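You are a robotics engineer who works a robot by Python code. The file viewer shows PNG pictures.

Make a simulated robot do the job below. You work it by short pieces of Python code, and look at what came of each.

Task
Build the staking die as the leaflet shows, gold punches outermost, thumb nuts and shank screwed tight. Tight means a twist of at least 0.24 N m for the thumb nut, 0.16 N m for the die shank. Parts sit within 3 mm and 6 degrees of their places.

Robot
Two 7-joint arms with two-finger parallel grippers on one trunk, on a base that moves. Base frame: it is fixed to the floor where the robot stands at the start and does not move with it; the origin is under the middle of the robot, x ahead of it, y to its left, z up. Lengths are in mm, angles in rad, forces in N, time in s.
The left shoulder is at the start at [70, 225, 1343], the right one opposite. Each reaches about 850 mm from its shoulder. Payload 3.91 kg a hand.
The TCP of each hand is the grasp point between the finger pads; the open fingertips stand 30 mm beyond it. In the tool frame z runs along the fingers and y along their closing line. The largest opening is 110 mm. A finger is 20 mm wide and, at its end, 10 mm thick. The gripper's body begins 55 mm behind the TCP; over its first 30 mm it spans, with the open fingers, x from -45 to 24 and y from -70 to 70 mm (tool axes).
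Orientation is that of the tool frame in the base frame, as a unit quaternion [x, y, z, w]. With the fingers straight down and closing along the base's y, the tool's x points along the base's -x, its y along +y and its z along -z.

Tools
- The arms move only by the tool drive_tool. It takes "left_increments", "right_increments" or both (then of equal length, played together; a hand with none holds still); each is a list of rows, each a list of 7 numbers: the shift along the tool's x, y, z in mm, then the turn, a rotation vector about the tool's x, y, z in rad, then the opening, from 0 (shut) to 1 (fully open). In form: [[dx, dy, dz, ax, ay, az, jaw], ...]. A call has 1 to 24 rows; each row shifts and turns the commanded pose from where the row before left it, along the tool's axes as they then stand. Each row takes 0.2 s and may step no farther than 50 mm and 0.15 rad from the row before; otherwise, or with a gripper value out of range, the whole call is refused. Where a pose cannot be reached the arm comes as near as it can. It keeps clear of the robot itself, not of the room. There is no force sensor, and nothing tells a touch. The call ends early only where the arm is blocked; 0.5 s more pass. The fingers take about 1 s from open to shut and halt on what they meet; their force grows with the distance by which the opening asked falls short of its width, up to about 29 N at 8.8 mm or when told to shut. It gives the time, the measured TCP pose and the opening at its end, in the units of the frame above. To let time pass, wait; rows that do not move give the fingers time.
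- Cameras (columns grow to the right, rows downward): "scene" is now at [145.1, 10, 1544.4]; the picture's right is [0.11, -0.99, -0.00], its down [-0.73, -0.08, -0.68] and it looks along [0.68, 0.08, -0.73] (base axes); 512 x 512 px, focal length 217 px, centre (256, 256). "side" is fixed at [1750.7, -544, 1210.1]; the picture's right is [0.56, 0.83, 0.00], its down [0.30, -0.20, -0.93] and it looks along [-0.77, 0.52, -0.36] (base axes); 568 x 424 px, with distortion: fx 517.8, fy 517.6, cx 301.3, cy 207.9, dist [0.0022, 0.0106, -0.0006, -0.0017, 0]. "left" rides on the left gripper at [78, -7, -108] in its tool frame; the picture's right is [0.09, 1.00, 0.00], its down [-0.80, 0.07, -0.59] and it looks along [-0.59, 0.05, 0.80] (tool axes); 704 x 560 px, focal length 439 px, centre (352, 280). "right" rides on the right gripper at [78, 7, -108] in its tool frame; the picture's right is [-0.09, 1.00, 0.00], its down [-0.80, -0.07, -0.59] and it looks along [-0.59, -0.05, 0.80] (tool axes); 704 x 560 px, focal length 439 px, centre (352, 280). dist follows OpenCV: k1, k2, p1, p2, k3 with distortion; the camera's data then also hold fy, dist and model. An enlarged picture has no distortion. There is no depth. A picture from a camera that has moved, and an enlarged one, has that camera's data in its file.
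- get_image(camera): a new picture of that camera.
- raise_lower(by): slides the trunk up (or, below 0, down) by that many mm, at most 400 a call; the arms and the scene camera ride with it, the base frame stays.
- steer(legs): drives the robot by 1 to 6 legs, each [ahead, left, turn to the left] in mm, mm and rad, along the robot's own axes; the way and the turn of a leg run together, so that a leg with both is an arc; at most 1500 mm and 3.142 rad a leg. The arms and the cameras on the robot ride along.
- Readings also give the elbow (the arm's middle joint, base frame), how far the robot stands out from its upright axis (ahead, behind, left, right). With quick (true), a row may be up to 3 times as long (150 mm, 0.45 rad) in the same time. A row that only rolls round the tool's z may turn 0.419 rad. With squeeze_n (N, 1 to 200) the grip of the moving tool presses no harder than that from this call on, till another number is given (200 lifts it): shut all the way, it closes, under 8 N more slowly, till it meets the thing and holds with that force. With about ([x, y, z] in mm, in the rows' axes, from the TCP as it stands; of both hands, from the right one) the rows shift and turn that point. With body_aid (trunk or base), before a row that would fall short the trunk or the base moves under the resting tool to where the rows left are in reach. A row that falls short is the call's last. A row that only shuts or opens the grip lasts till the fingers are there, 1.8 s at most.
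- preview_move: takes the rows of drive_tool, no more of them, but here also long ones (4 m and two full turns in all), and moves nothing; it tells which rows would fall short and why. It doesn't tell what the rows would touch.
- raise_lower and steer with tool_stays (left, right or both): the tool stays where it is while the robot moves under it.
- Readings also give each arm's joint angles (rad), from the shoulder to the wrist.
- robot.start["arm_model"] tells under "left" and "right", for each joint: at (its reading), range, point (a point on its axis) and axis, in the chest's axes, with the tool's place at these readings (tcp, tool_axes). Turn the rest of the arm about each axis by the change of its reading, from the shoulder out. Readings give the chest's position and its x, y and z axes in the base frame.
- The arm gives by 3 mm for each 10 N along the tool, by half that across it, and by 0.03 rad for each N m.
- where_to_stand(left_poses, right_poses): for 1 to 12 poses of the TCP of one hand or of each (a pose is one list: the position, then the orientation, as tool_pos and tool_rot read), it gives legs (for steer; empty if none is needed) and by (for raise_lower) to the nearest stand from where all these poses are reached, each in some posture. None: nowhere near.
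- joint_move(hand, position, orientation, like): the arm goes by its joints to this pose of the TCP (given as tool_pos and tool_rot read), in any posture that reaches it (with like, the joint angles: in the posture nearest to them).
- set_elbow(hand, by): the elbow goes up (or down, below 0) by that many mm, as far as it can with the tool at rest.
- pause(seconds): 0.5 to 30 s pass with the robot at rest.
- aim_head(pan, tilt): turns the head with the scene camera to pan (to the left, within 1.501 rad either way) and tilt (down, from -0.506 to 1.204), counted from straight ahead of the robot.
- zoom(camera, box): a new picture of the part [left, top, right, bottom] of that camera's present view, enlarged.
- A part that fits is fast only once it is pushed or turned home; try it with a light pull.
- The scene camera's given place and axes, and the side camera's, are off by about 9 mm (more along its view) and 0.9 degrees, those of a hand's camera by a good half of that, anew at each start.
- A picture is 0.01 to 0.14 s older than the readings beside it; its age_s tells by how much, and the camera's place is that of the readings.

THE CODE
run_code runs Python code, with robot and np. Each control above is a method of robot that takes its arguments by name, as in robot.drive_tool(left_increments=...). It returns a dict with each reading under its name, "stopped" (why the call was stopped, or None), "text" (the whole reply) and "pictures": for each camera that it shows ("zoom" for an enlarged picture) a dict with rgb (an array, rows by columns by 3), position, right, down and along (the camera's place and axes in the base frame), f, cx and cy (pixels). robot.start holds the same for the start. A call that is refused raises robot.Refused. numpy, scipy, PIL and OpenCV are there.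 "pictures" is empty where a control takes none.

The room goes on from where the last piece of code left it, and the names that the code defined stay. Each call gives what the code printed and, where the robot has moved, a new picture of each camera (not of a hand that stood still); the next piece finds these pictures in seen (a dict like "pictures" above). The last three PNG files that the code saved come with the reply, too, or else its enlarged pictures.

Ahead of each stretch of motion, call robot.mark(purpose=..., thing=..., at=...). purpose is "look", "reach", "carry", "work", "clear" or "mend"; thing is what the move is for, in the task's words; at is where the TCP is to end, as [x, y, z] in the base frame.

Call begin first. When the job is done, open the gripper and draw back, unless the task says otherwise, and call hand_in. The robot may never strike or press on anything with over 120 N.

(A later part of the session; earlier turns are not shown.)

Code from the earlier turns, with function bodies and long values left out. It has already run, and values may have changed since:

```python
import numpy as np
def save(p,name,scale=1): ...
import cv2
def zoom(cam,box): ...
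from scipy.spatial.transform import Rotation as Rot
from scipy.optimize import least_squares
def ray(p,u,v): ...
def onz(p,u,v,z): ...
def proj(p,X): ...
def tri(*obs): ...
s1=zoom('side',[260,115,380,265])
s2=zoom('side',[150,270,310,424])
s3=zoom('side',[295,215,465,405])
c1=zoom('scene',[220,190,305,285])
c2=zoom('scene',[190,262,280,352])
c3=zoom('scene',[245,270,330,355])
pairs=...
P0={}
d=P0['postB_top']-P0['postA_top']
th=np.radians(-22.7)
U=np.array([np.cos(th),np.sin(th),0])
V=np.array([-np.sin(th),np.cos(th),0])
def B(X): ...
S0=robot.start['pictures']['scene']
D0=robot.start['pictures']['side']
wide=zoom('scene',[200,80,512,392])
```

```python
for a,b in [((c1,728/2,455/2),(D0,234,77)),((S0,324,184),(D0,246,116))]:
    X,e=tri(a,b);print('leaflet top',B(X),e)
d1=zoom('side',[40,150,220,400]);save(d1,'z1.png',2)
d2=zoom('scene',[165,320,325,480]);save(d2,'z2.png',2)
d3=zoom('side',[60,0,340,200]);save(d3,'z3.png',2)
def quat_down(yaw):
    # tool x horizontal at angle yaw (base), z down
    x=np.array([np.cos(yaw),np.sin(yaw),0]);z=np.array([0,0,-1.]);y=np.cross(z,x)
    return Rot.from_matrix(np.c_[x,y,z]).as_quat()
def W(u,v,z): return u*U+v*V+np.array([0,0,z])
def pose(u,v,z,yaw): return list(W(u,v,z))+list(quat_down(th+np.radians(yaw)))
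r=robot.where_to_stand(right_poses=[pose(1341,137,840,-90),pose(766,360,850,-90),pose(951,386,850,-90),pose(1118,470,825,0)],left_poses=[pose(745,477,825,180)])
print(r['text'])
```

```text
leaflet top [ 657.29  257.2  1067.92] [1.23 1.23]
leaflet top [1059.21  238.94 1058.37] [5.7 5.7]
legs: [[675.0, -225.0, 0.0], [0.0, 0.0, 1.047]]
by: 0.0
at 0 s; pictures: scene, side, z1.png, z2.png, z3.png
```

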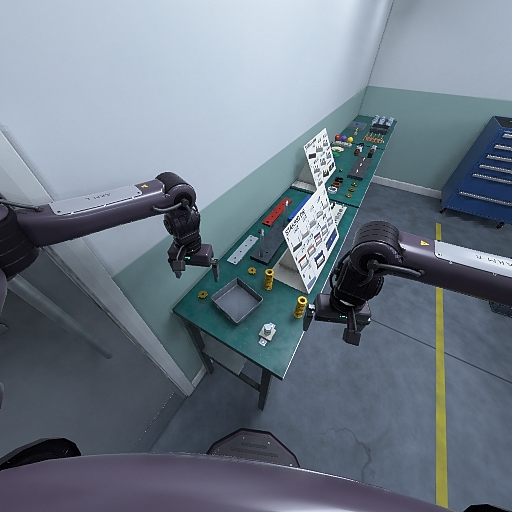

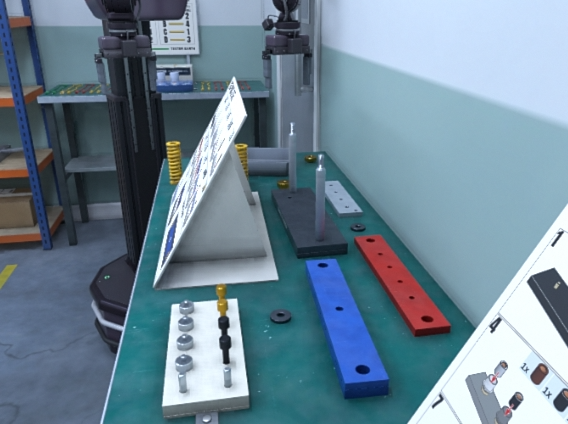

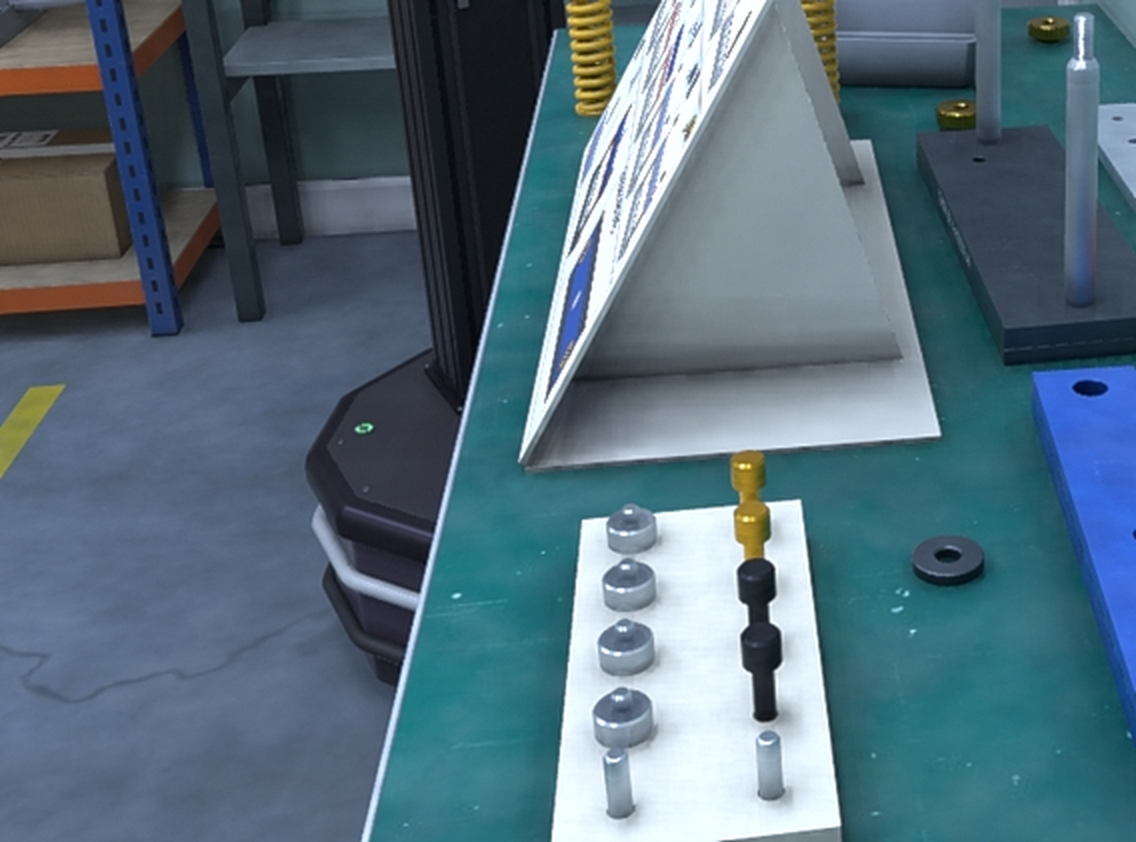

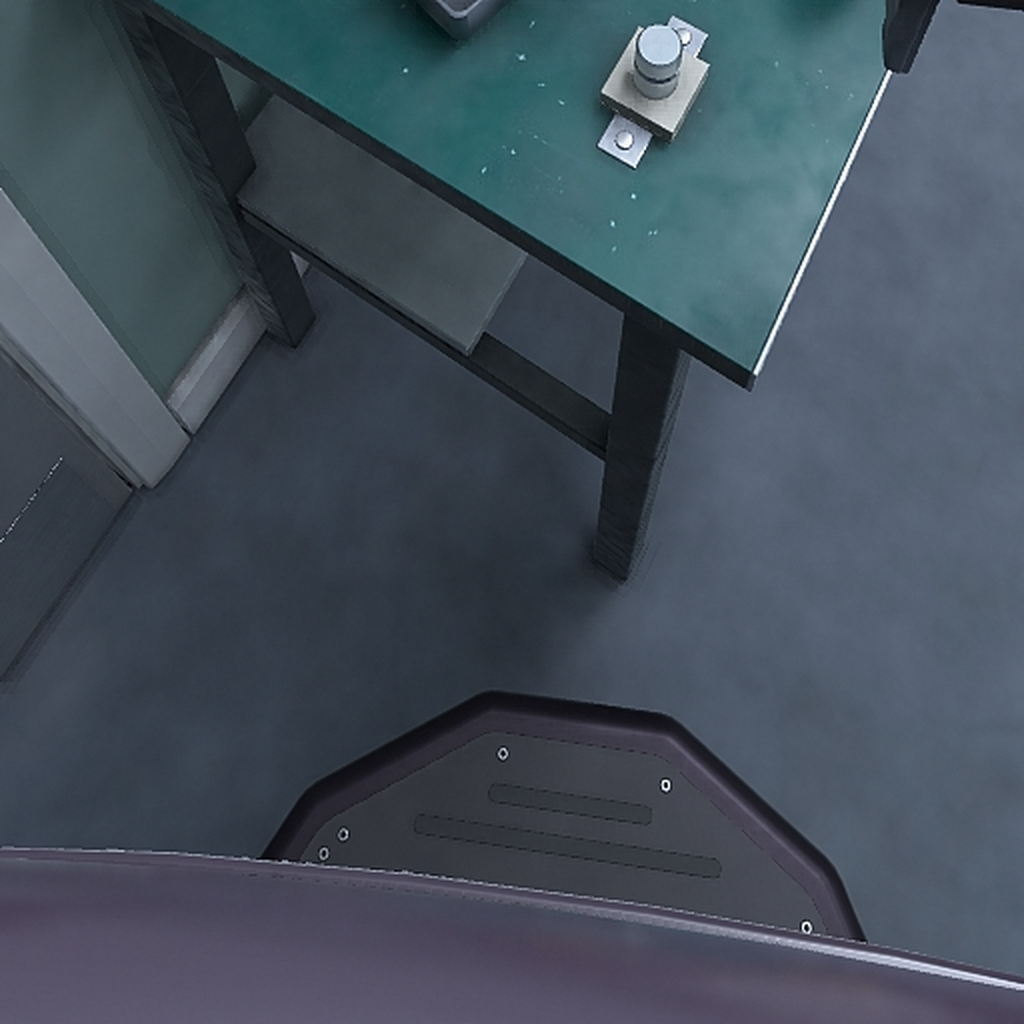

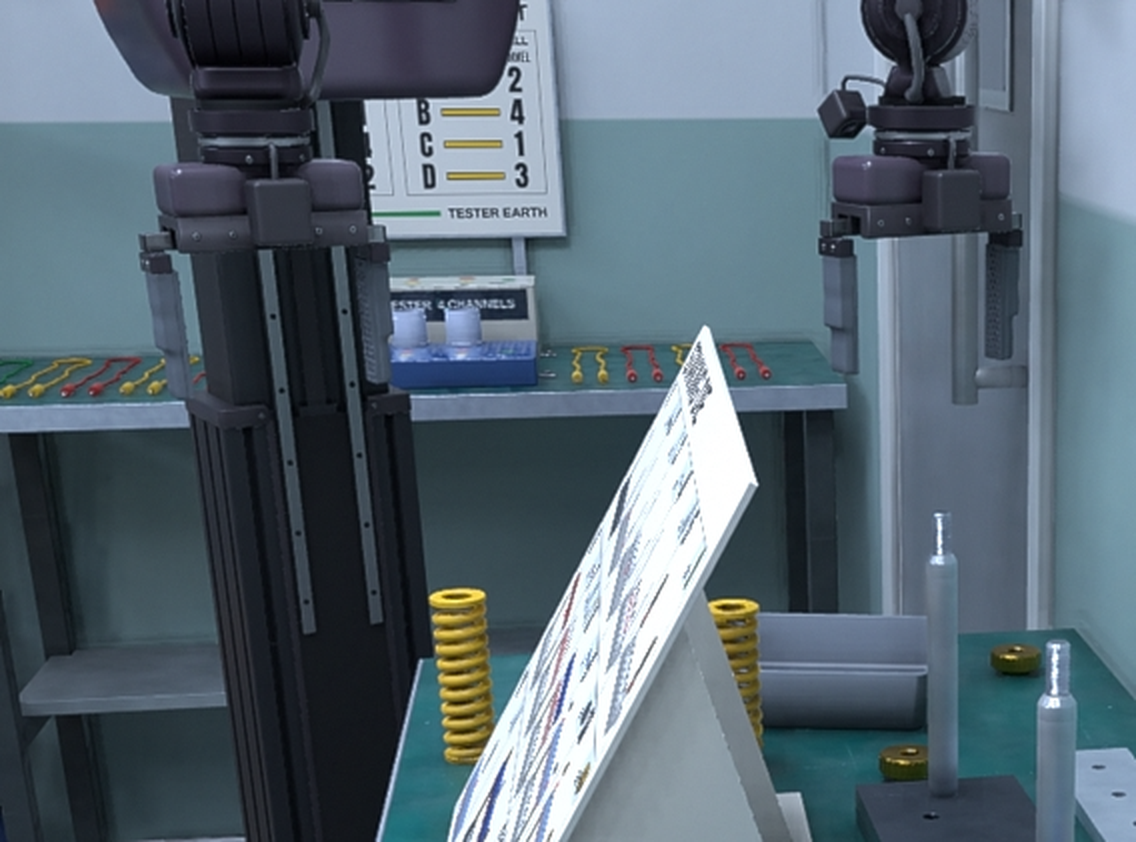

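```python
print('leg foot',B(onz(d2,625/2,583/2,0)),B(onz(d2,592/2,560/2,0)),B(onz(d2,297/2,347/2,0)))
for z in (200,250,300,350,400,450): print(z,'stretcher at leg',B(onz(d2,605/2,445/2,z)),'shelf corner',B(onz(d2,470/2,350/2,z)))
for z in (150,200,250,300,350): print(z,'base front',onz(d2,487/2,690/2,z),onz(d2,672/2,715/2,z),'side view: col foot',onz(d1,465/2,410/2,z),onz(d1,428/2,370/2,z),'edge',onz(d1,310/2,455/2,z),onz(d1,345/2,515/2,z))
def ony(p,u,v,y):
    o,d=ray(p,u,v); return o+d*(y-o[1])/d[1]
for y in (-90,-70,-50): print('col',y,ony(d3,240/2,420/2,y),ony(d3,190/2,400/2,y), ony(d3,410/2,400/2,-y))
print('chest bottom',ony(d3,490/2,95/2,150),ony(d3,150/2,95/2,-150))
AM=robot.start['arm_model']
def fk(hand,q,allp=False):
    m=AM[hand];R=np.eye(3);t=np.zeros(3);pts=[];axs=[]
    for i in range(7):
        p=np.array(m['point'][i]);a=np.array(m['axis'][i]);a=a/np.linalg.norm(a)
        pts.append(R@p+t);axs.append(R@a)
        Ri=Rot.from_rotvec(a*(q[i]-m['at'][i])).as_matrix()
        t=t+R@(p-Ri@p);R=R@Ri
    tcp=R@np.array(m['tcp'])+t;Rt=R@np.array(m['tool_axes']).T
    return (tcp,Rt,np.array(pts),np.array(axs)) if allp else (tcp,Rt)
print(fk('right',np.zeros(7),True))
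print(fk('left',np.zeros(7),True))
```

```text
leg foot [323.79 128.87   0.  ] [324.42 163.59   0.  ] [336.04 509.58   0.  ]
200 stretcher at leg [374.8 179.8 200. ] shelf corner [381.05 317.8  200.  ]
250 stretcher at leg [365.7  175.54 250.  ] shelf corner [371.71 308.41 250.  ]
300 stretcher at leg [356.6  171.28 300.  ] shelf corner [362.38 299.02 300.  ]
350 stretcher at leg [347.49 167.02 350.  ] shelf corner [353.04 289.62 350.  ]
400 stretcher at leg [338.39 162.75 400.  ] shelf corner [343.7  280.23 400.  ]
450 stretcher at leg [329.28 158.49 450.  ] shelf corner [334.37 270.83 450.  ]
150 base front [247.61  97.75 150.  ] [248.32 -48.63 150.  ] side view: col foot [-283.96  -19.13  150.  ] [-423.4   -24.59  150.  ] edge [-275.28 -211.47  150.  ] [-110.25 -212.26  150.  ]
200 base front [243.94  94.6  200.  ] [244.61 -46.52 200.  ] side view: col foot [-187.99  -43.88  200.  ] [-320.85  -49.09  200.  ] edge [-179.72 -227.15  200.  ] [ -22.47 -227.91  200.  ]
250 base front [240.26  91.46 250.  ] [240.91 -44.42 250.  ] side view: col foot [-92.03 -68.64 250.  ] [-218.31  -73.59  250.  ] edge [ -84.17 -242.84  250.  ] [  65.3  -243.55  250.  ]
300 base front [236.59  88.31 300.  ] [237.21 -42.32 300.  ] side view: col foot [  3.94 -93.39 300.  ] [-115.77  -98.09  300.  ] edge [  11.39 -258.52  300.  ] [ 153.07 -259.2   300.  ]
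350 base front [232.91  85.16 350.  ] [233.51 -40.22 350.  ] side view: col foot [  99.9  -118.15  350.  ] [ -13.23 -122.58  350.  ] edge [ 106.94 -274.2   350.  ] [ 240.84 -274.85  350.  ]
col -90 [ 45.91 -90.   935.34] [-100.38  -90.    932.02] [-74.89  90.   919.61]
col -70 [-29.19 -70.   923.24] [-181.93  -70.    919.77] [-17.3   70.   928.77]
col -50 [-104.29  -50.    911.13] [-263.47  -50.    907.52] [ 40.29  50.   937.94]
chest bottom [  14.9   150.   1171.88] [ 146.12 -150.   1177.67]
(array([  67.75, -225.01, -849.6 ]), array([[-1.,  0.,  0.],
       [ 0.,  1.,  0.],
       [-0.,  0., -1.]]), array([[  63.9 , -155.2 ,    0.5 ],
       [  63.91, -225.2 ,    0.49],
       [  64.32, -225.13,  -89.55],
       [  85.21, -225.01, -299.43],
       [  66.46, -225.  , -584.6 ],
       [  66.82, -224.97, -659.6 ],
       [  67.1 , -224.97, -714.6 ]]), array([[ 0., -1., -0.],
       [-1.,  0., -0.],
       [ 0.,  0., -1.],
       [ 0., -1., -0.],
       [-1.,  0., -0.],
       [-0., -1., -0.],
       [ 0.,  0., -1.]]))
(array([  67.65,  225.  , -849.52]), array([[-1., -0.,  0.],
       [-0.,  1.,  0.],
       [-0.,  0., -1.]]), array([[  63.9 ,  154.8 ,    0.5 ],
       [  63.89,  224.8 ,    0.51],
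       [  64.28,  224.81,  -89.5 ],
       [  85.23,  224.93, -299.38],
       [  66.48,  224.9 , -584.52],
       [  66.74,  224.88, -659.52],
       [  67.05,  224.94, -714.52]]), array([[ 0., -1., -0.],
       [ 1., -0.,  0.],
       [-0., -0.,  1.],
       [-0., -1., -0.],
       [ 1., -0.,  0.],
       [ 0., -1., -0.],
       [-0., -0.,  1.]]))
at 0 s; pictures: none, as the robot has not moved
```

```python
def toolR(yaw_deg,lean_deg=0):
    # bench-frame tool axes: x (camera side) at yaw from +u, z down; lean>0 leans the body toward the camera side
    a=np.radians(yaw_deg);x=np.array([np.cos(a),np.sin(a),0]);z=np.array([0,0,-1.]);y=np.cross(z,x)
    R=np.c_[x,y,z]
    return R@Rot.from_rotvec([0,-np.radians(lean_deg),0]).as_matrix()
print(toolR(0,25))
def ik(hand,p,R,q0,wm=1.0):
    rg=np.array(AM[hand]['range']);mid=rg.mean(1);hw=(rg[:,1]-rg[:,0])/2
    def f(q):
        t,Rt=fk(hand,q)
        return np.r_[(t-p),300*Rot.from_matrix(Rt@R.T).as_rotvec(),wm*((q-mid)/hw)**4]
    s=least_squares(f,np.clip(q0,rg[:,0]+1e-3,rg[:,1]-1e-3),bounds=(rg[:,0],rg[:,1]),max_nfev=60)
    return s.x,np.linalg.norm(s.fun[:6]),np.min(np.minimum(s.x-rg[:,0],rg[:,1]-s.x))
Rb=np.array([[0,1,0],[-1,0,0],[0,0,1.]]) # bench -> chest axes (robot faces +v)
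def segdist(a,b,c,d):
    s=np.linspace(0,1,25)[:,None];A=a+(b-a)*s;t=np.clip(((A-c)@(d-c))/((d-c)@(d-c)),0,1)[:,None]
    return np.linalg.norm(A-(c+(d-c)*t),axis=1).min()
LT=(np.array([657,257,1068.]),np.array([1065,240,1065.]))
tasks=[('right','dowelpickA',(1342,186,855),0,25),('right','dowelA',(778,360,855),0,25),('right','dowelA_hi',(778,360,1040),0,25),('right','dowelpickB',(1330,137,855),180,25),('right','dowelB',(939,386,855),180,25),('right','dowelB_hi',(939,386,1040),180,25),
('right','anv1',(1173,139,845),0,0),('right','anv1hi',(1173,139,950),0,0),('right','anvplace',(834,373,860),0,0),('right','anvhi',(834,373,1040),0,0),('right','red',(1118,470,832),0,0),('right','redplace',(858,373,1030),0,0),('right','punchhi',(786,373,1060),0,0),('right','w1',(909,472,832),0,0),
('left','diepl',(745,477,832),180,0),('left','dieplace',(858,373,850),180,0),('left','spr2',(551,118,908),180,0),('left','sprB',(985,373,1100),180,0),('left','nut2',(441,479,835),180,0),('left','nutB',(985,373,1000),90,0),('left','shank',(425,184,865),180,0),('left','shankp',(858,373,1040),90,0)]
def evalstand(u0,v0,zc):
    print('---',u0,v0,zc)
    for h,n,p,yaw,lean in tasks:
        c=np.array([u0,v0+6,zc]);q0=np.array([1.0,0.7,-1.3,1.5,-1.0,0,{0:1.2,180:-1.9,90:-.4}[yaw] if h=='right' else {180:.8,90:-.8,0:-2.3}[yaw]])
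        q,e,m=ik(h,Rb@(np.array(p)-c),Rb@toolR(yaw,lean),q0)
        pts=fk(h,q,True)[2]@Rb+c
        print(f'{h:5s} {n:10s} err {e:5.1f} marg {m:.2f}',q,'elbow',pts[3].round(),'leaf',round(min(segdist(pts[3],pts[4],*LT),segdist(pts[4],pts[6],*LT))))
evalstand(870,-50,1390)
```

```text
[[ 0.91  0.   -0.42]
 [ 0.   -1.    0.  ]
 [-0.42  0.   -0.91]]
--- 870 -50 1390
right dowelpickA err   0.0 marg 0.86 [ 0.09  1.46 -1.08  1.43 -0.61  0.44 -0.07] elbow [1391.   34. 1341.] leaf 349
right dowelA     err   0.0 marg 0.59 [ 0.76  0.19 -1.41  1.19 -0.85 -0.37  0.62] elbow [1133.  228. 1177.] leaf 87
right dowelA_hi  err   0.0 marg 0.51 [ 1.39  0.3  -1.73  1.69 -0.95 -0.1   1.32] elbow [1165.  307. 1335.] leaf 146
right dowelpickB err   0.0 marg 0.18 [ 0.62  1.43 -1.79  1.9  -0.6  -0.84 -2.82] elbow [1389.   53. 1337.] leaf 229
right dowelB     err   0.0 marg 0.13 [ 1.16 -0.15 -2.14  0.87 -1.34 -0.19 -1.96] elbow [1034.  286. 1265.] leaf 143
right dowelB_hi  err   0.0 marg 0.21 [ 1.85 -0.14 -2.31  1.53 -1.26  0.32 -1.6 ] elbow [1040.  307. 1460.] leaf 168
right anv1       err   0.0 marg 0.49 [ 0.02  1.31 -1.12  2.02 -0.59 -0.65  0.26] elbow [1380.   30. 1296.] leaf 163
right anv1hi     err   0.0 marg 0.16 [ 0.1   1.58 -1.04  2.36 -0.81 -0.6   0.53] elbow [1395.   32. 1377.] leaf 149
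right anvplace   err   0.0 marg 0.34 [ 1.06  0.01 -1.79  1.07 -1.13 -0.33  1.04] elbow [1079.  281. 1242.] leaf 134
right anvhi      err   0.0 marg 0.36 [ 1.72  0.04 -2.04  1.59 -1.11  0.15  1.55] elbow [1088.  318. 1427.] leaf 164
right red        err   0.0 marg 0.45 [ 1.01  0.51 -1.62  0.91 -1.02 -0.18  0.36] elbow [1224.  250. 1246.] leaf 197
right redplace   err   0.0 marg 0.36 [ 1.7   0.11 -2.05  1.63 -1.1   0.1   1.52] elbow [1110.  319. 1420.] leaf 158
right punchhi    err   0.0 marg 0.29 [ 1.75 -0.11 -2.01  1.47 -1.13  0.23  1.59] elbow [1045.  313. 1437.] leaf 176
right w1         err   0.0 marg 0.39 [ 0.91 -0.01 -1.28  0.54 -1.08 -0.54  0.31] elbow [1073.  261. 1212.] leaf 137
left  diepl      err   0.0 marg 0.40 [ 1.02  0.22 -1.61  0.76 -1.06 -0.25  0.49] elbow [ 599.  273. 1234.] leaf 149
left  dieplace   err   0.0 marg 0.37 [ 1.05  0.16 -1.79  1.18 -1.1  -0.36  0.99] elbow [ 617.  278. 1240.] leaf 134
left  spr2       err   0.0 marg 0.27 [ 0.02  1.56 -1.14  2.25 -0.57 -0.61  0.34] elbow [ 345.   29. 1369.] leaf 177
left  sprB       err   0.0 marg 0.20 [ 1.86 -0.2  -1.99  1.41 -1.14  0.35  1.62] elbow [ 722.  301. 1466.] leaf 213
left  nut2       err   0.0 marg 0.46 [ 1.04  0.58 -1.71  0.49 -0.97  0.15 -0.01] elbow [ 497.  244. 1256.] leaf 231
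left  nutB       err   0.0 marg 0.19 [ 1.52 -0.21 -1.98  1.23 -1.18  0.09 -0.11] elbow [ 726.  309. 1370.] leaf 147
left  shank      err   0.0 marg 0.70 [ 0.08  1.53 -1.07  1.81 -0.6  -0.25  0.14] elbow [ 346.   32. 1360.] leaf 250
left  shankp     err   0.0 marg 0.37 [ 1.74  0.19 -2.06  1.71 -1.1   0.1  -0.06] elbow [ 607.  315. 1431.] leaf 165
at 0 s; pictures: none, as the robot has not moved
```

```python
def leg_to(cur,tgt):
    dx=np.array(tgt[:2])-np.array(cur[:2]);c,s=np.cos(cur[2]),np.sin(cur[2])
    d=np.array([c*dx[0]+s*dx[1],-s*dx[0]+c*dx[1]]);ph=tgt[2]-cur[2]
    if abs(ph)<1e-6: return [d[0],d[1],0.]
    Vm=np.array([[np.sin(ph),-(1-np.cos(ph))],[1-np.cos(ph),np.sin(ph)]])/ph
    v=np.linalg.solve(Vm,d);return [float(v[0]),float(v[1]),float(ph)]
def sim(cur,leg,pts,n=8):
    for t in np.linspace(0,1,n+1):
        ph=leg[2]*t+1e-9;Vm=np.array([[np.sin(ph),-(1-np.cos(ph))],[1-np.cos(ph),np.sin(ph)]])/ph
        d=Vm@np.array(leg[:2])*t;c,s=np.cos(cur[2]),np.sin(cur[2]);p=np.array(cur[:2])+np.array([[c,-s],[s,c]])@d;h=cur[2]+ph
        Rm=np.array([[np.cos(h),-np.sin(h)],[np.sin(h),np.cos(h)]])
        print(p.round(),round(np.degrees(h)),[(p+Rm@np.array(q)).round() for q in pts],'leg dist',round(np.linalg.norm(p-[345,129])))
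c0=(0,0,-th);c1_=(560,-330,np.radians(55));c2_=(870,-50,np.radians(90))
L1=leg_to(c0,c1_);print(L1);sim(c0,L1,[(539,225),(413,-162),(311,402)])
L2=leg_to(c1_,c2_);print(L2);sim(c1_,L2,[(300,330),(236,-472)])
print('crate',B(onz(S0,492,308,0)),'yellow line',B(onz(S0,441,480,0)),B(onz(S0,438,230,0)))
im=S0['rgb'].copy()
for u in range(0,1500,100):
    for v in (-900,-600,-300,0):
        p=proj(S0,W(u,v,0));cv2.circle(im,tuple(int(x) for x in p),2,(255,0,0),-1)
save(im,'z1.png',2)
```

```text
[232.18158790273046, -616.4098791313916, 0.5637413483941685]
[0. 0.] 23 [array([410., 416.]), array([444.,  10.]), array([132., 491.])] leg dist 368
[ 59. -58.] 27 [array([439., 386.]), array([500., -17.]), array([155., 441.])] leg dist 342
[ 121. -111.] 31 [array([469., 358.]), array([559., -39.]), array([183., 393.])] leg dist 329
[ 187. -160.] 35 [array([501., 332.]), array([619., -58.]), array([213., 347.])] leg dist 330
[ 257. -205.] 39 [array([535., 309.]), array([680., -72.]), array([247., 303.])] leg dist 345
[ 329. -244.] 43 [array([571., 288.]), array([742., -82.]), array([283., 262.])] leg dist 373
[ 404. -278.] 47 [array([608., 269.]), array([804., -87.]), array([323., 224.])] leg dist 411
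[ 481. -307.] 51 [array([646., 254.]), array([867., -88.]), array([365., 188.])] leg dist 457
[ 560. -330.] 55 [array([685., 241.]), array([930., -85.]), array([409., 155.])] leg dist 507
[365.9224939385392, -214.7785038863225, 0.6108652381980153]
[ 560. -330.] 55 [array([462., 105.]), array([1082., -407.])] leg dist 507
[ 607. -306.] 59 [array([476., 120.]), array([1134., -343.])] leg dist 508
[ 653. -279.] 64 [array([489., 136.]), array([1180., -276.])] leg dist 511
[ 696. -248.] 68 [array([501., 153.]), array([1222., -205.])] leg dist 515
[ 737. -214.] 73 [array([512., 171.]), array([1258., -131.])] leg dist 520
[ 775. -177.] 77 [array([521., 190.]), array([1288.,  -54.])] leg dist 527
[ 810. -137.] 81 [array([529., 210.]), array([1312.,   24.])] leg dist 535
[841. -95.] 86 [array([535., 230.]), array([1330.,  105.])] leg dist 544
[870. -50.] 90 [array([540., 250.]), array([1342.,  186.])] leg dist 555
crate [ 1804.47 -1154.06     0.  ] yellow line [ 504.83 -775.88    0.  ] [2697.62 -793.51    0.  ]
at 0 s; pictures: z1.png
```

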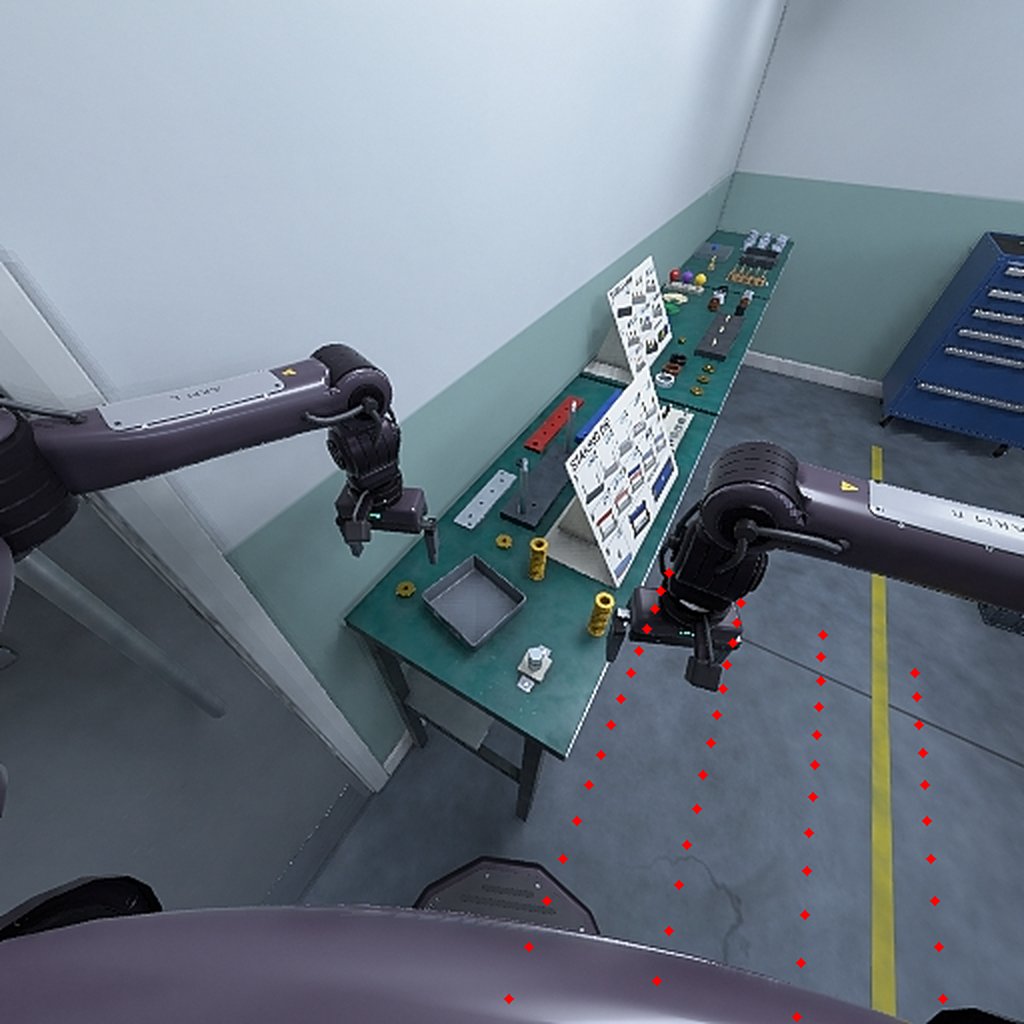

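```python
import copy
LOG=[]
ST=dict(robot.start)
def upd(r,show=False):
    global ST
    ST={k:v for k,v in r.items() if k!='pictures'};LOG.append(ST)
    if r.get('stopped'): print('STOPPED:',r['stopped'])
    if show: print(r['text'])
    return r
def zoom(cam,box):
    p=robot.zoom(camera=cam,box=[float(b) for b in box])['pictures']['zoom'];p['cam']=cam;p['st']=ST;return p
startL=[zoom('left',[330,130,450,230]),zoom('left',[140,270,330,360]),zoom('left',[0,200,130,330])]
startR=[zoom('right',[490,70,630,200]),zoom('right',[350,220,480,330])]
c1_=(380,-340,np.radians(50));L1=leg_to(c0,c1_);sim(c0,L1,[(539,225),(413,-162)],5)
robot.mark(purpose='reach',thing='dowel pin',at=[float(x) for x in W(1342,186,1080)])
upd(robot.raise_lower(by=50))
r=upd(robot.steer(legs=[L1]),True)
x,y,h=r['robot x, y, heading'];print(B(np.array([x,y,0])),np.degrees(h-th))
```

```text
[0. 0.] 23 [array([410., 416.]), array([444.,  10.])] leg dist 368
[ 62. -82.] 28 [array([431., 371.]), array([503., -30.])] leg dist 353
[ 132. -158.] 34 [array([456., 328.]), array([566., -64.])] leg dist 357
[ 209. -226.] 39 [array([485., 288.]), array([632., -92.])] leg dist 380
[ 292. -287.] 45 [array([518., 251.]), array([ 700., -113.])] leg dist 420
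[ 380. -340.] 50 [array([554., 218.]), array([ 770., -128.])] leg dist 470
clock: 4.0
left_tool_pos: [596.7, -14.3, 1083.7]
left_tool_rot: [-0.236, 0.972, 0.001, -0.002]
left_gripper_width: 110.1
left_joint angles: [1.566, 0.7, -1.698, 1.45, -1.438, 0.01, 2.321]
left_elbow: [312.3, 42.3, 1385.3]
right_tool_pos: [662.5, -415.7, 1083.6]
right_tool_rot: [-0.235, 0.972, 0.001, -0.001]
right_gripper_width: 109.9
right_joint angles: [1.548, 0.782, -1.684, 2.0, -1.461, -0.072, 2.787]
right_elbow: [677.3, -695.9, 1384.1]
trunk travel left (down, up): [-886.0, 54.0]
robot x, y, heading: [219.3, -462.1, 0.478]
stands out: [593.0, 265.0, 472.0, 492.0]
chest position: [227.2, -460.4, 1390.1]
chest axes: [[0.8891, 0.4577, -0.0046], [-0.4577, 0.8891, 0.0024], [0.0052, 0.0, 1.0]]
head pan, tilt: [0.11, 0.815]
[ 380.64 -341.68    0.  ] 50.087382607253346
at 4 s; pictures: scene, right, left, side, 021_zoom.png, 022_zoom.png, 023_zoom.png
```

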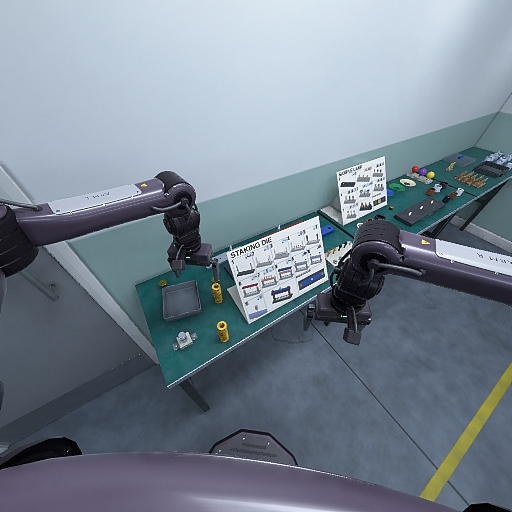

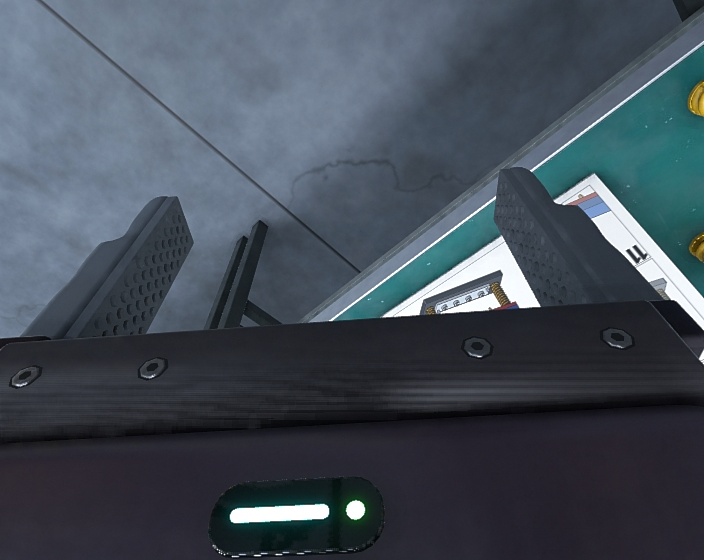

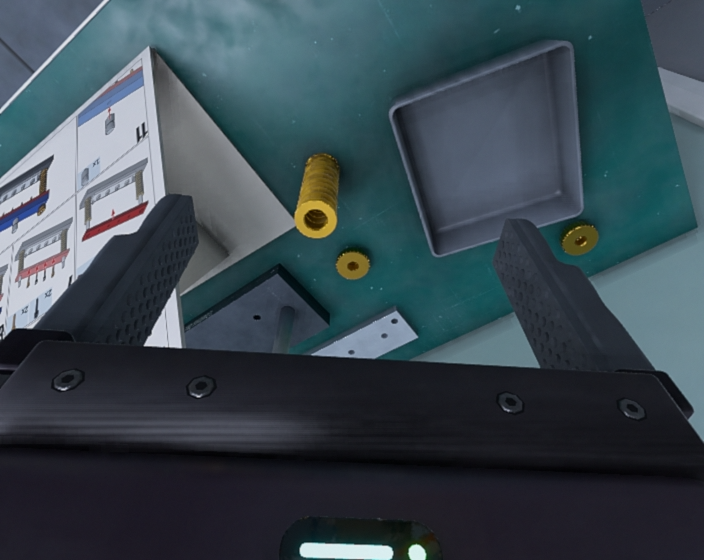

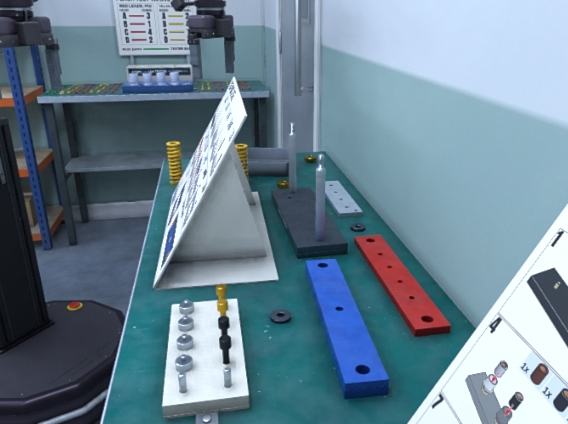

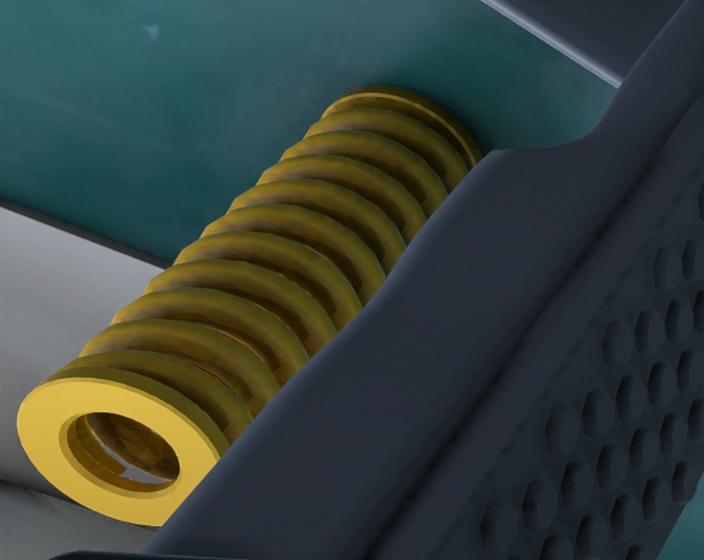

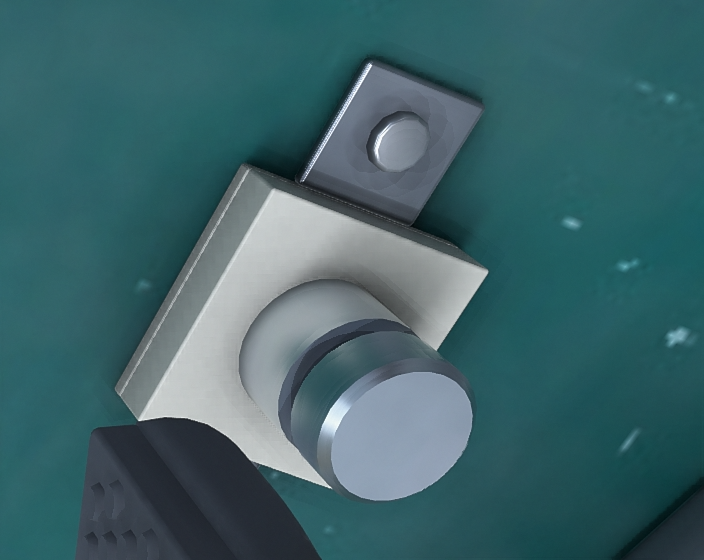

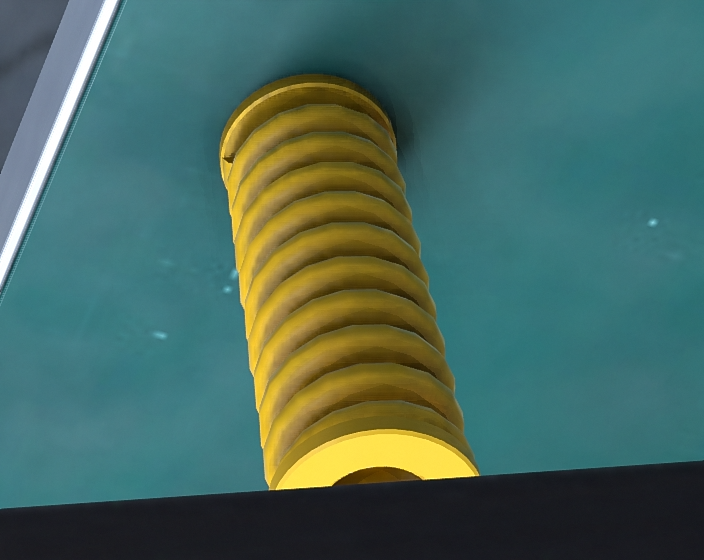

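```python
midL=[zoom('left',[280,170,400,290]),zoom('left',[230,255,430,365]),zoom('left',[530,190,640,280])]
la=zoom('scene',[222,235,302,325]);lb=zoom('scene',[260,212,340,302])
save(la,'z1.png',2);save(lb,'z2.png',2)
midS=zoom('scene',[150,268,240,358])
```

```text
at 4 s; pictures: z1.png, z2.png
```

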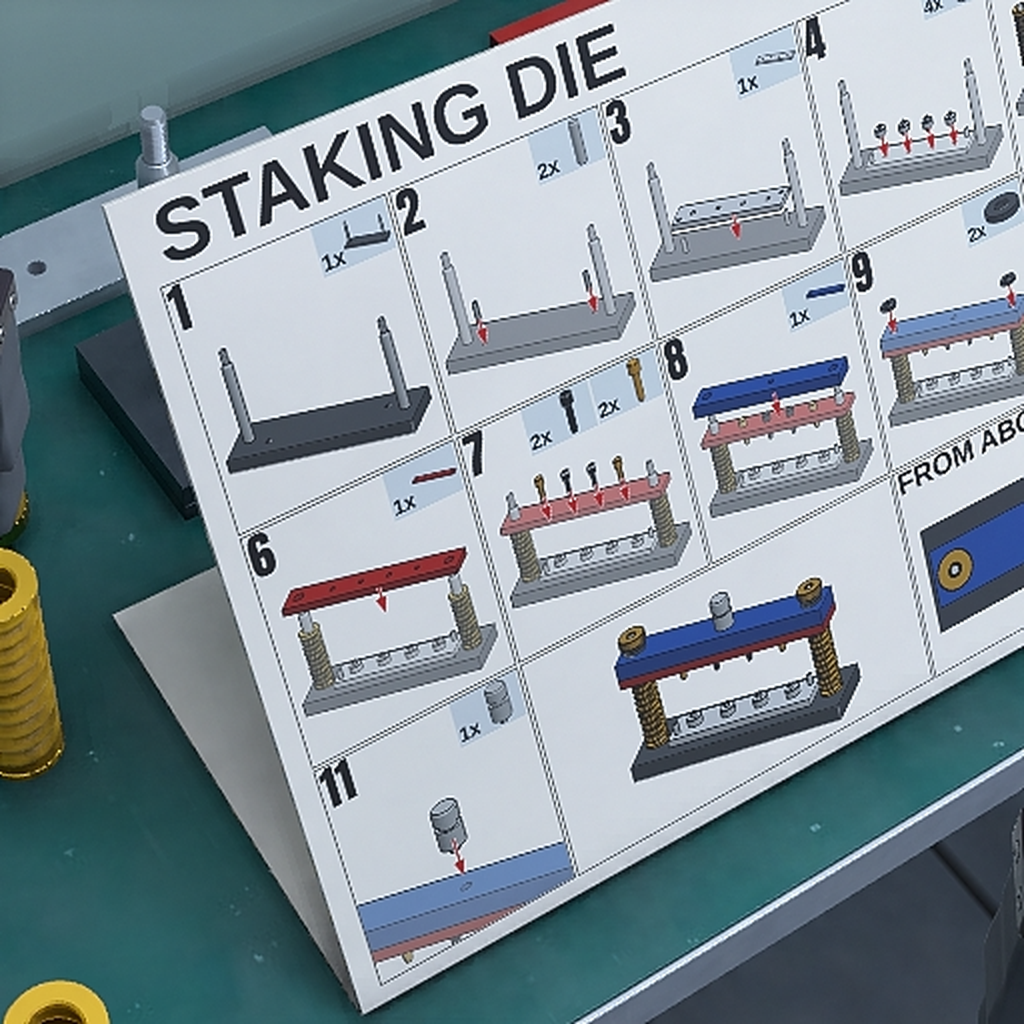

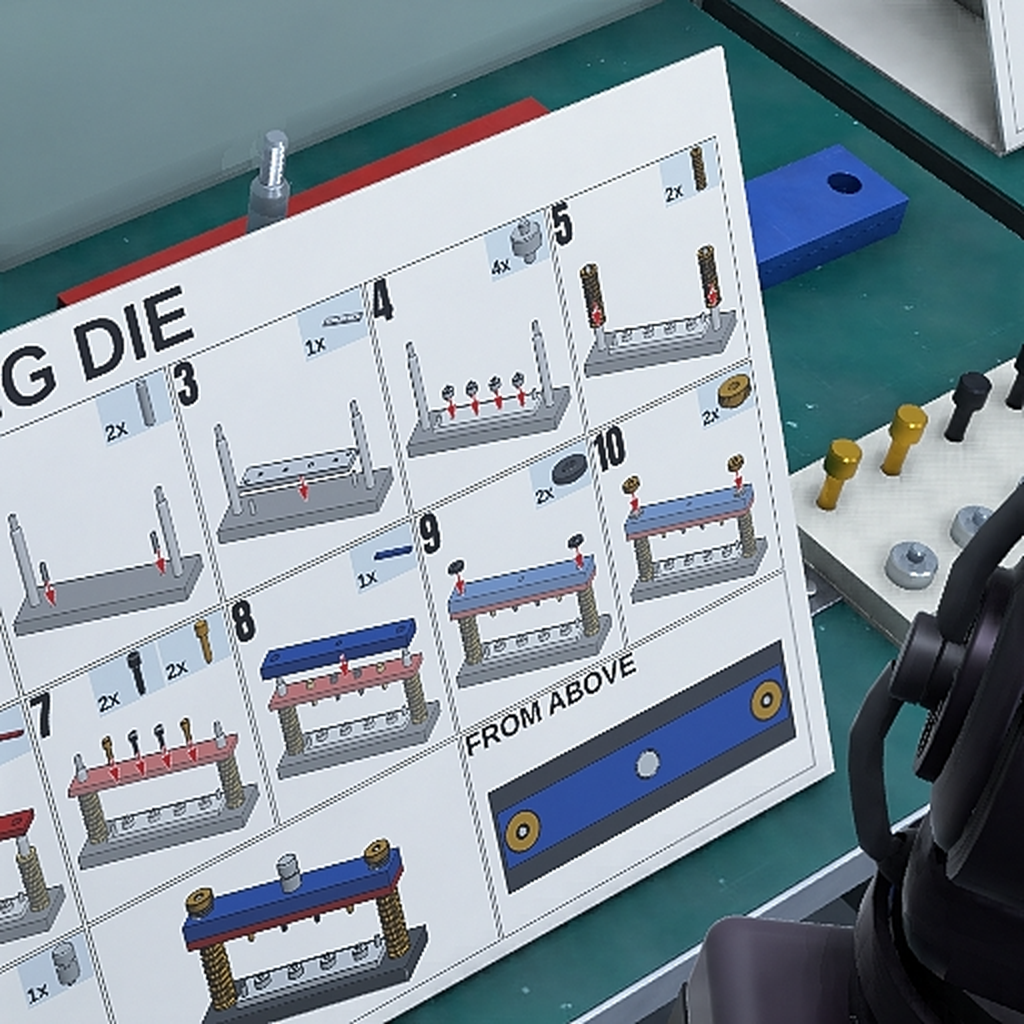

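```python
from scipy.spatial.transform import Slerp
RB=np.array([U,V,[0,0,1.]])  # base -> bench
def cur(h,st=None):
    st=st or ST
    return RB@np.array(st[h+'_tool_pos']),RB@Rot.from_quat(st[h+'_tool_rot']).as_matrix()
JAW={'left':1.0,'right':1.0}
def plan(h,wps,step=42,rstep=0.135,rad=40,n=None,ease=True,start=None):
    """wps: list of (pos,R or None,jaw_mm or None) in bench frame -> list of (pos,R,jaw)"""
    p,R=start if start is not None else cur(h);P=[p];Rs=[R];J=[JAW[h]]
    for w in wps:
        P.append(np.array(w[0],float));Rs.append(Rs[-1] if w[1] is None else w[1]);J.append(J[-1] if len(w)<3 or w[2] is None else w[2]/110)
    P=np.array(P);K=len(P)-1
    s=np.linspace(0,K,K*200+1);X=np.stack([np.interp(s,np.arange(K+1),P[:,i]) for i in range(3)],1)
    L=np.linalg.norm(np.diff(P,axis=0),axis=1)
    for k in range(1,K):
        r=min(rad[k-1] if hasattr(rad,'__len__') else rad,L[k-1]*.49,L[k]*.49)
        if r<1: continue
        a,b=k-r/L[k-1],k+r/L[k];A=P[k]+(P[k-1]-P[k])*r/L[k-1];Bp=P[k]+(P[k+1]-P[k])*r/L[k]
        m=(s>=a)&(s<=b);t=np.where(s[m]<k,(s[m]-a)/(k-a)*.5,.5+(s[m]-k)/(b-k)*.5)[:,None]
        X[m]=(1-t)**2*A+2*t*(1-t)*P[k]+t**2*Bp
    sl=Slerp(np.arange(K+1),Rot.from_matrix(np.array(Rs)));RR=sl(s)
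    dr=(RR[:-1].inv()*RR[1:]).magnitude();dx=np.linalg.norm(np.diff(X,axis=0),axis=1)
    c=np.r_[0,np.cumsum(np.maximum(np.maximum(dx/step,dr/rstep),1e-9))]
    need=int(np.ceil(c[-1]-1e-6));
    if n is None: n=max(1,need+(1 if ease and need>=3 else 0))
    w=np.ones(n)
    if ease and n>=4 and n>need: w[0]=.55;w[-1]=.45
    ss=np.interp(np.cumsum(w)/w.sum()*c[-1],c,s);ss[-1]=K
    return [(np.array([np.interp(t,s,X[:,i]) for i in range(3)]),sl(t).as_matrix(),float(np.interp(t,np.arange(K+1),J))) for t in ss]
def rows(h,path,start=None):
    p,R=start if start is not None else cur(h);out=[]
    for q,Q,j in path:
        out.append([float(x) for x in np.r_[R.T@(q-p),Rot.from_matrix(R.T@Q).as_rotvec(),j]]);p,R=q,Q
    return out
def ypl(R):
    z=R[:,2];y=R[:,1];xh=np.cross(y,[0,0,-1.]);xh/=np.linalg.norm(xh)
    return np.degrees([np.arctan2(xh[1],xh[0]),np.arctan2(-z@xh,-z[2]),np.arcsin(y[2])])
def rep(h):
    p,R=cur(h);print(h,'tcp',p,'yaw,lean,roll',ypl(R),'w',ST[h+'_gripper_width'],'elbow',(RB@np.array(ST[h+'_elbow'])).round(),'q',np.array(ST[h+'_joint angles']),'chest z',ST['chest position'][2],'t',ST['clock'])
def run(paths,preview=False,**kw):
    rr={h:rows(h,p) for h,p in paths.items()};n=max(len(v) for v in rr.values())
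    for h in rr: rr[h]+= [[0,0,0,0,0,0,rr[h][-1][6]]]*(n-len(rr[h]))
    if preview:
        r=robot.preview_move(**{h+'_increments':v[:24] for h,v in rr.items()});print(n,'rows:',r['text']);return r
    for i in range(0,n,24):
        r=upd(robot.drive_tool(**{h+'_increments':v[i:i+24] for h,v in rr.items()},**kw))
        for h in rr: JAW[h]=rr[h][min(i+23,n-1)][6]
        extra=[l for l in r['text'].split('\n') if not any(l.startswith(k) for k in ('clock','left_','right_','trunk travel','robot x','stands','chest','head pan'))]
        if extra: print(extra)
        if r['stopped']: break
    for h in paths: rep(h)
    return r
def mark(purpose,thing,p): robot.mark(purpose=purpose,thing=thing,at=[float(x) for x in RB.T@np.array(p,float)])
def basepose():
    x,y,h=ST['robot x, y, heading'];b=RB@np.array([x,y,0]);return b[0],b[1],h-th
def carried(p,R,fin,now):
    # pose now that becomes (p,R) once the base stands at fin
    Q=Rot.from_rotvec([0,0,now[2]-fin[2]]).as_matrix()
    return Q@(np.array(p,float)-[fin[0],fin[1],0])+[now[0],now[1],0],Q@R
fin=(870,-50,np.pi/2);now=basepose()
pl,Rl=carried((530,373,1060),toolR(180),fin,now);pr,Rr=carried((1385,186,960),toolR(0,22),fin,now)
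print(pl,pr)
PL=plan('left',[(pl,Rl,110)]);PR=plan('right',[(pr,Rr,40)]);n=max(len(PL),len(PR))
PL=plan('left',[(pl,Rl,110)],n=n);PR=plan('right',[(pr,Rr,40)],n=n)
r=run({'left':PL,'right':PR},preview=True);print(r.keys())
L2=leg_to(now,fin);sim(now,L2,[(423,340),(236,-515)],5)
```

```text
[ 391.26  200.93 1060.  ] [ 927.08 -491.09  960.  ]
13 rows: every row is in reach
dict_keys(['stopped', 'text', 'every row is in reach', 'pictures'])
[ 381. -342.] 50 [array([391., 201.]), array([ 927., -491.])] leg dist 472
[ 493. -312.] 58 [array([428., 227.]), array([1055., -384.])] leg dist 465
[ 600. -267.] 66 [array([461., 258.]), array([1167., -260.])] leg dist 471
[ 700. -207.] 74 [array([489., 293.]), array([1260., -122.])] leg dist 489
[ 790. -135.] 82 [array([512., 331.]), array([1333.,   28.])] leg dist 518
[870. -50.] 90 [array([530., 373.]), array([1385.,  186.])] leg dist 555
at 4 s; pictures: scene, side
```

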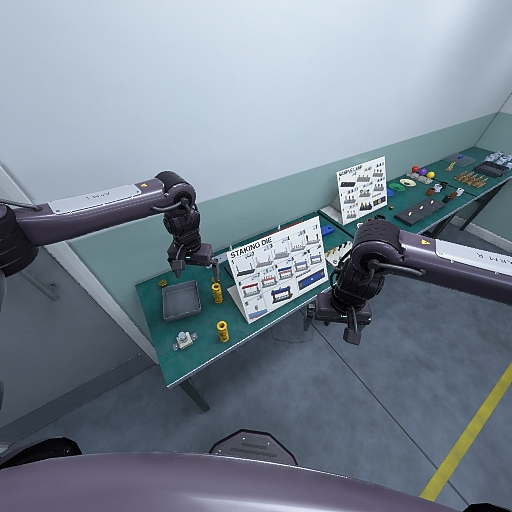

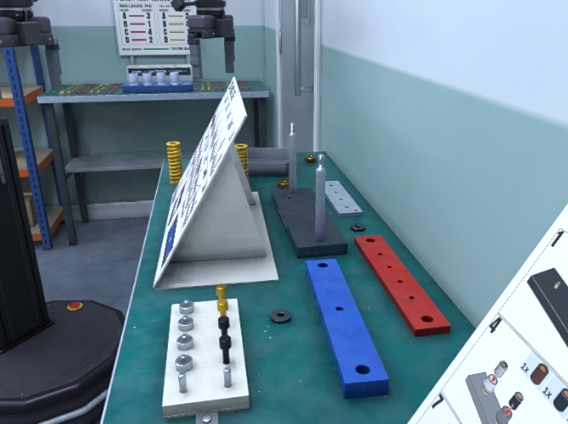

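```python
SIDE0={n:zoom('side',b) for n,b in dict(postA=[255,115,350,186],die=[268,165,378,247],baseB=[280,205,390,287],red=[345,230,440,301],red2=[370,275,465,346],blue1=[295,250,390,321],blue2=[315,335,410,406],rack1=[160,278,255,349],rack2=[160,335,255,406],rack3=[155,353,255,424],w2=[235,280,330,351],spr=[160,125,255,196]).items()}
mark('reach','dowel pin',(1385,186,960))
run({'left':PL,'right':PR})
r=upd(robot.steer(legs=[L2]))
r=upd(robot.aim_head(pan=0.0,tilt=1.1),True)
print(basepose());rep('left');rep('right')
```

```text
["left joints allow a turn about the tool's z of: [3.665, -2.269]", "right joints allow a turn about the tool's z of: [3.316, -2.793]"]
left tcp [ 389.41  201.48 1059.1 ] yaw,lean,roll [140.18   0.1    0.06] w 110.1 elbow [ 126.  130. 1424.] q [ 1.98  1.18 -2.27  1.93 -1.22  0.04  0.71] chest z 1381.0 t 8.2
right tcp [ 924.61 -492.32  960.7 ] yaw,lean,roll [-39.89  21.98   0.01] w 40.4 elbow [ 795. -657. 1388.] q [ 1.26  1.8  -1.93  1.63 -0.97  0.41 -0.19] chest z 1381.0 t 8.2
clock: 12.8
left_tool_pos: [633.6, 138.6, 1057.6]
left_tool_rot: [0.197, 0.98, 0.0, 0.0]
left_gripper_width: 110.1
left_joint angles: [1.979, 1.173, -2.265, 1.925, -1.218, 0.038, 0.71]
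left_elbow: [404.8, -6.7, 1420.5]
right_tool_pos: [1350.1, -365.4, 960.6]
right_tool_rot: [0.962, -0.193, -0.188, -0.038]
right_gripper_width: 40.4
right_joint angles: [1.26, 1.798, -1.934, 1.632, -0.97, 0.408, -0.19]
right_elbow: [1271.2, -565.4, 1389.5]
trunk travel left (down, up): [-876.0, 64.0]
robot x, y, heading: [784.6, -379.1, 1.171]
stands out: [490.0, 265.0, 571.0, 658.0]
chest position: [785.1, -378.3, 1381.3]
chest axes: [[0.3899, 0.9209, -0.0025], [-0.9209, 0.3899, 0.0007], [0.0017, 0.002, 1.0]]
head pan, tilt: [0.0, 1.1]
(np.float64(870.1203656325201), np.float64(-46.952308905202635), np.float64(1.5671897402027128))
left tcp [ 531.03  372.37 1057.6 ] yaw,lean,roll [179.97   0.     0.  ] w 110.1 elbow [ 376.  150. 1420.] q [ 1.98  1.17 -2.27  1.93 -1.22  0.04  0.71] chest z 1381.3 t 12.8
right tcp [1386.53  183.92  960.6 ] yaw,lean,roll [ 0.01 22.12 -0.03] w 40.4 elbow [1391.  -31. 1390.] q [ 1.26  1.8  -1.93  1.63 -0.97  0.41 -0.19] chest z 1381.3 t 12.8
at 13 s; pictures: scene, right, left, side, 044_zoom.png, 045_zoom.png, 046_zoom.png
```

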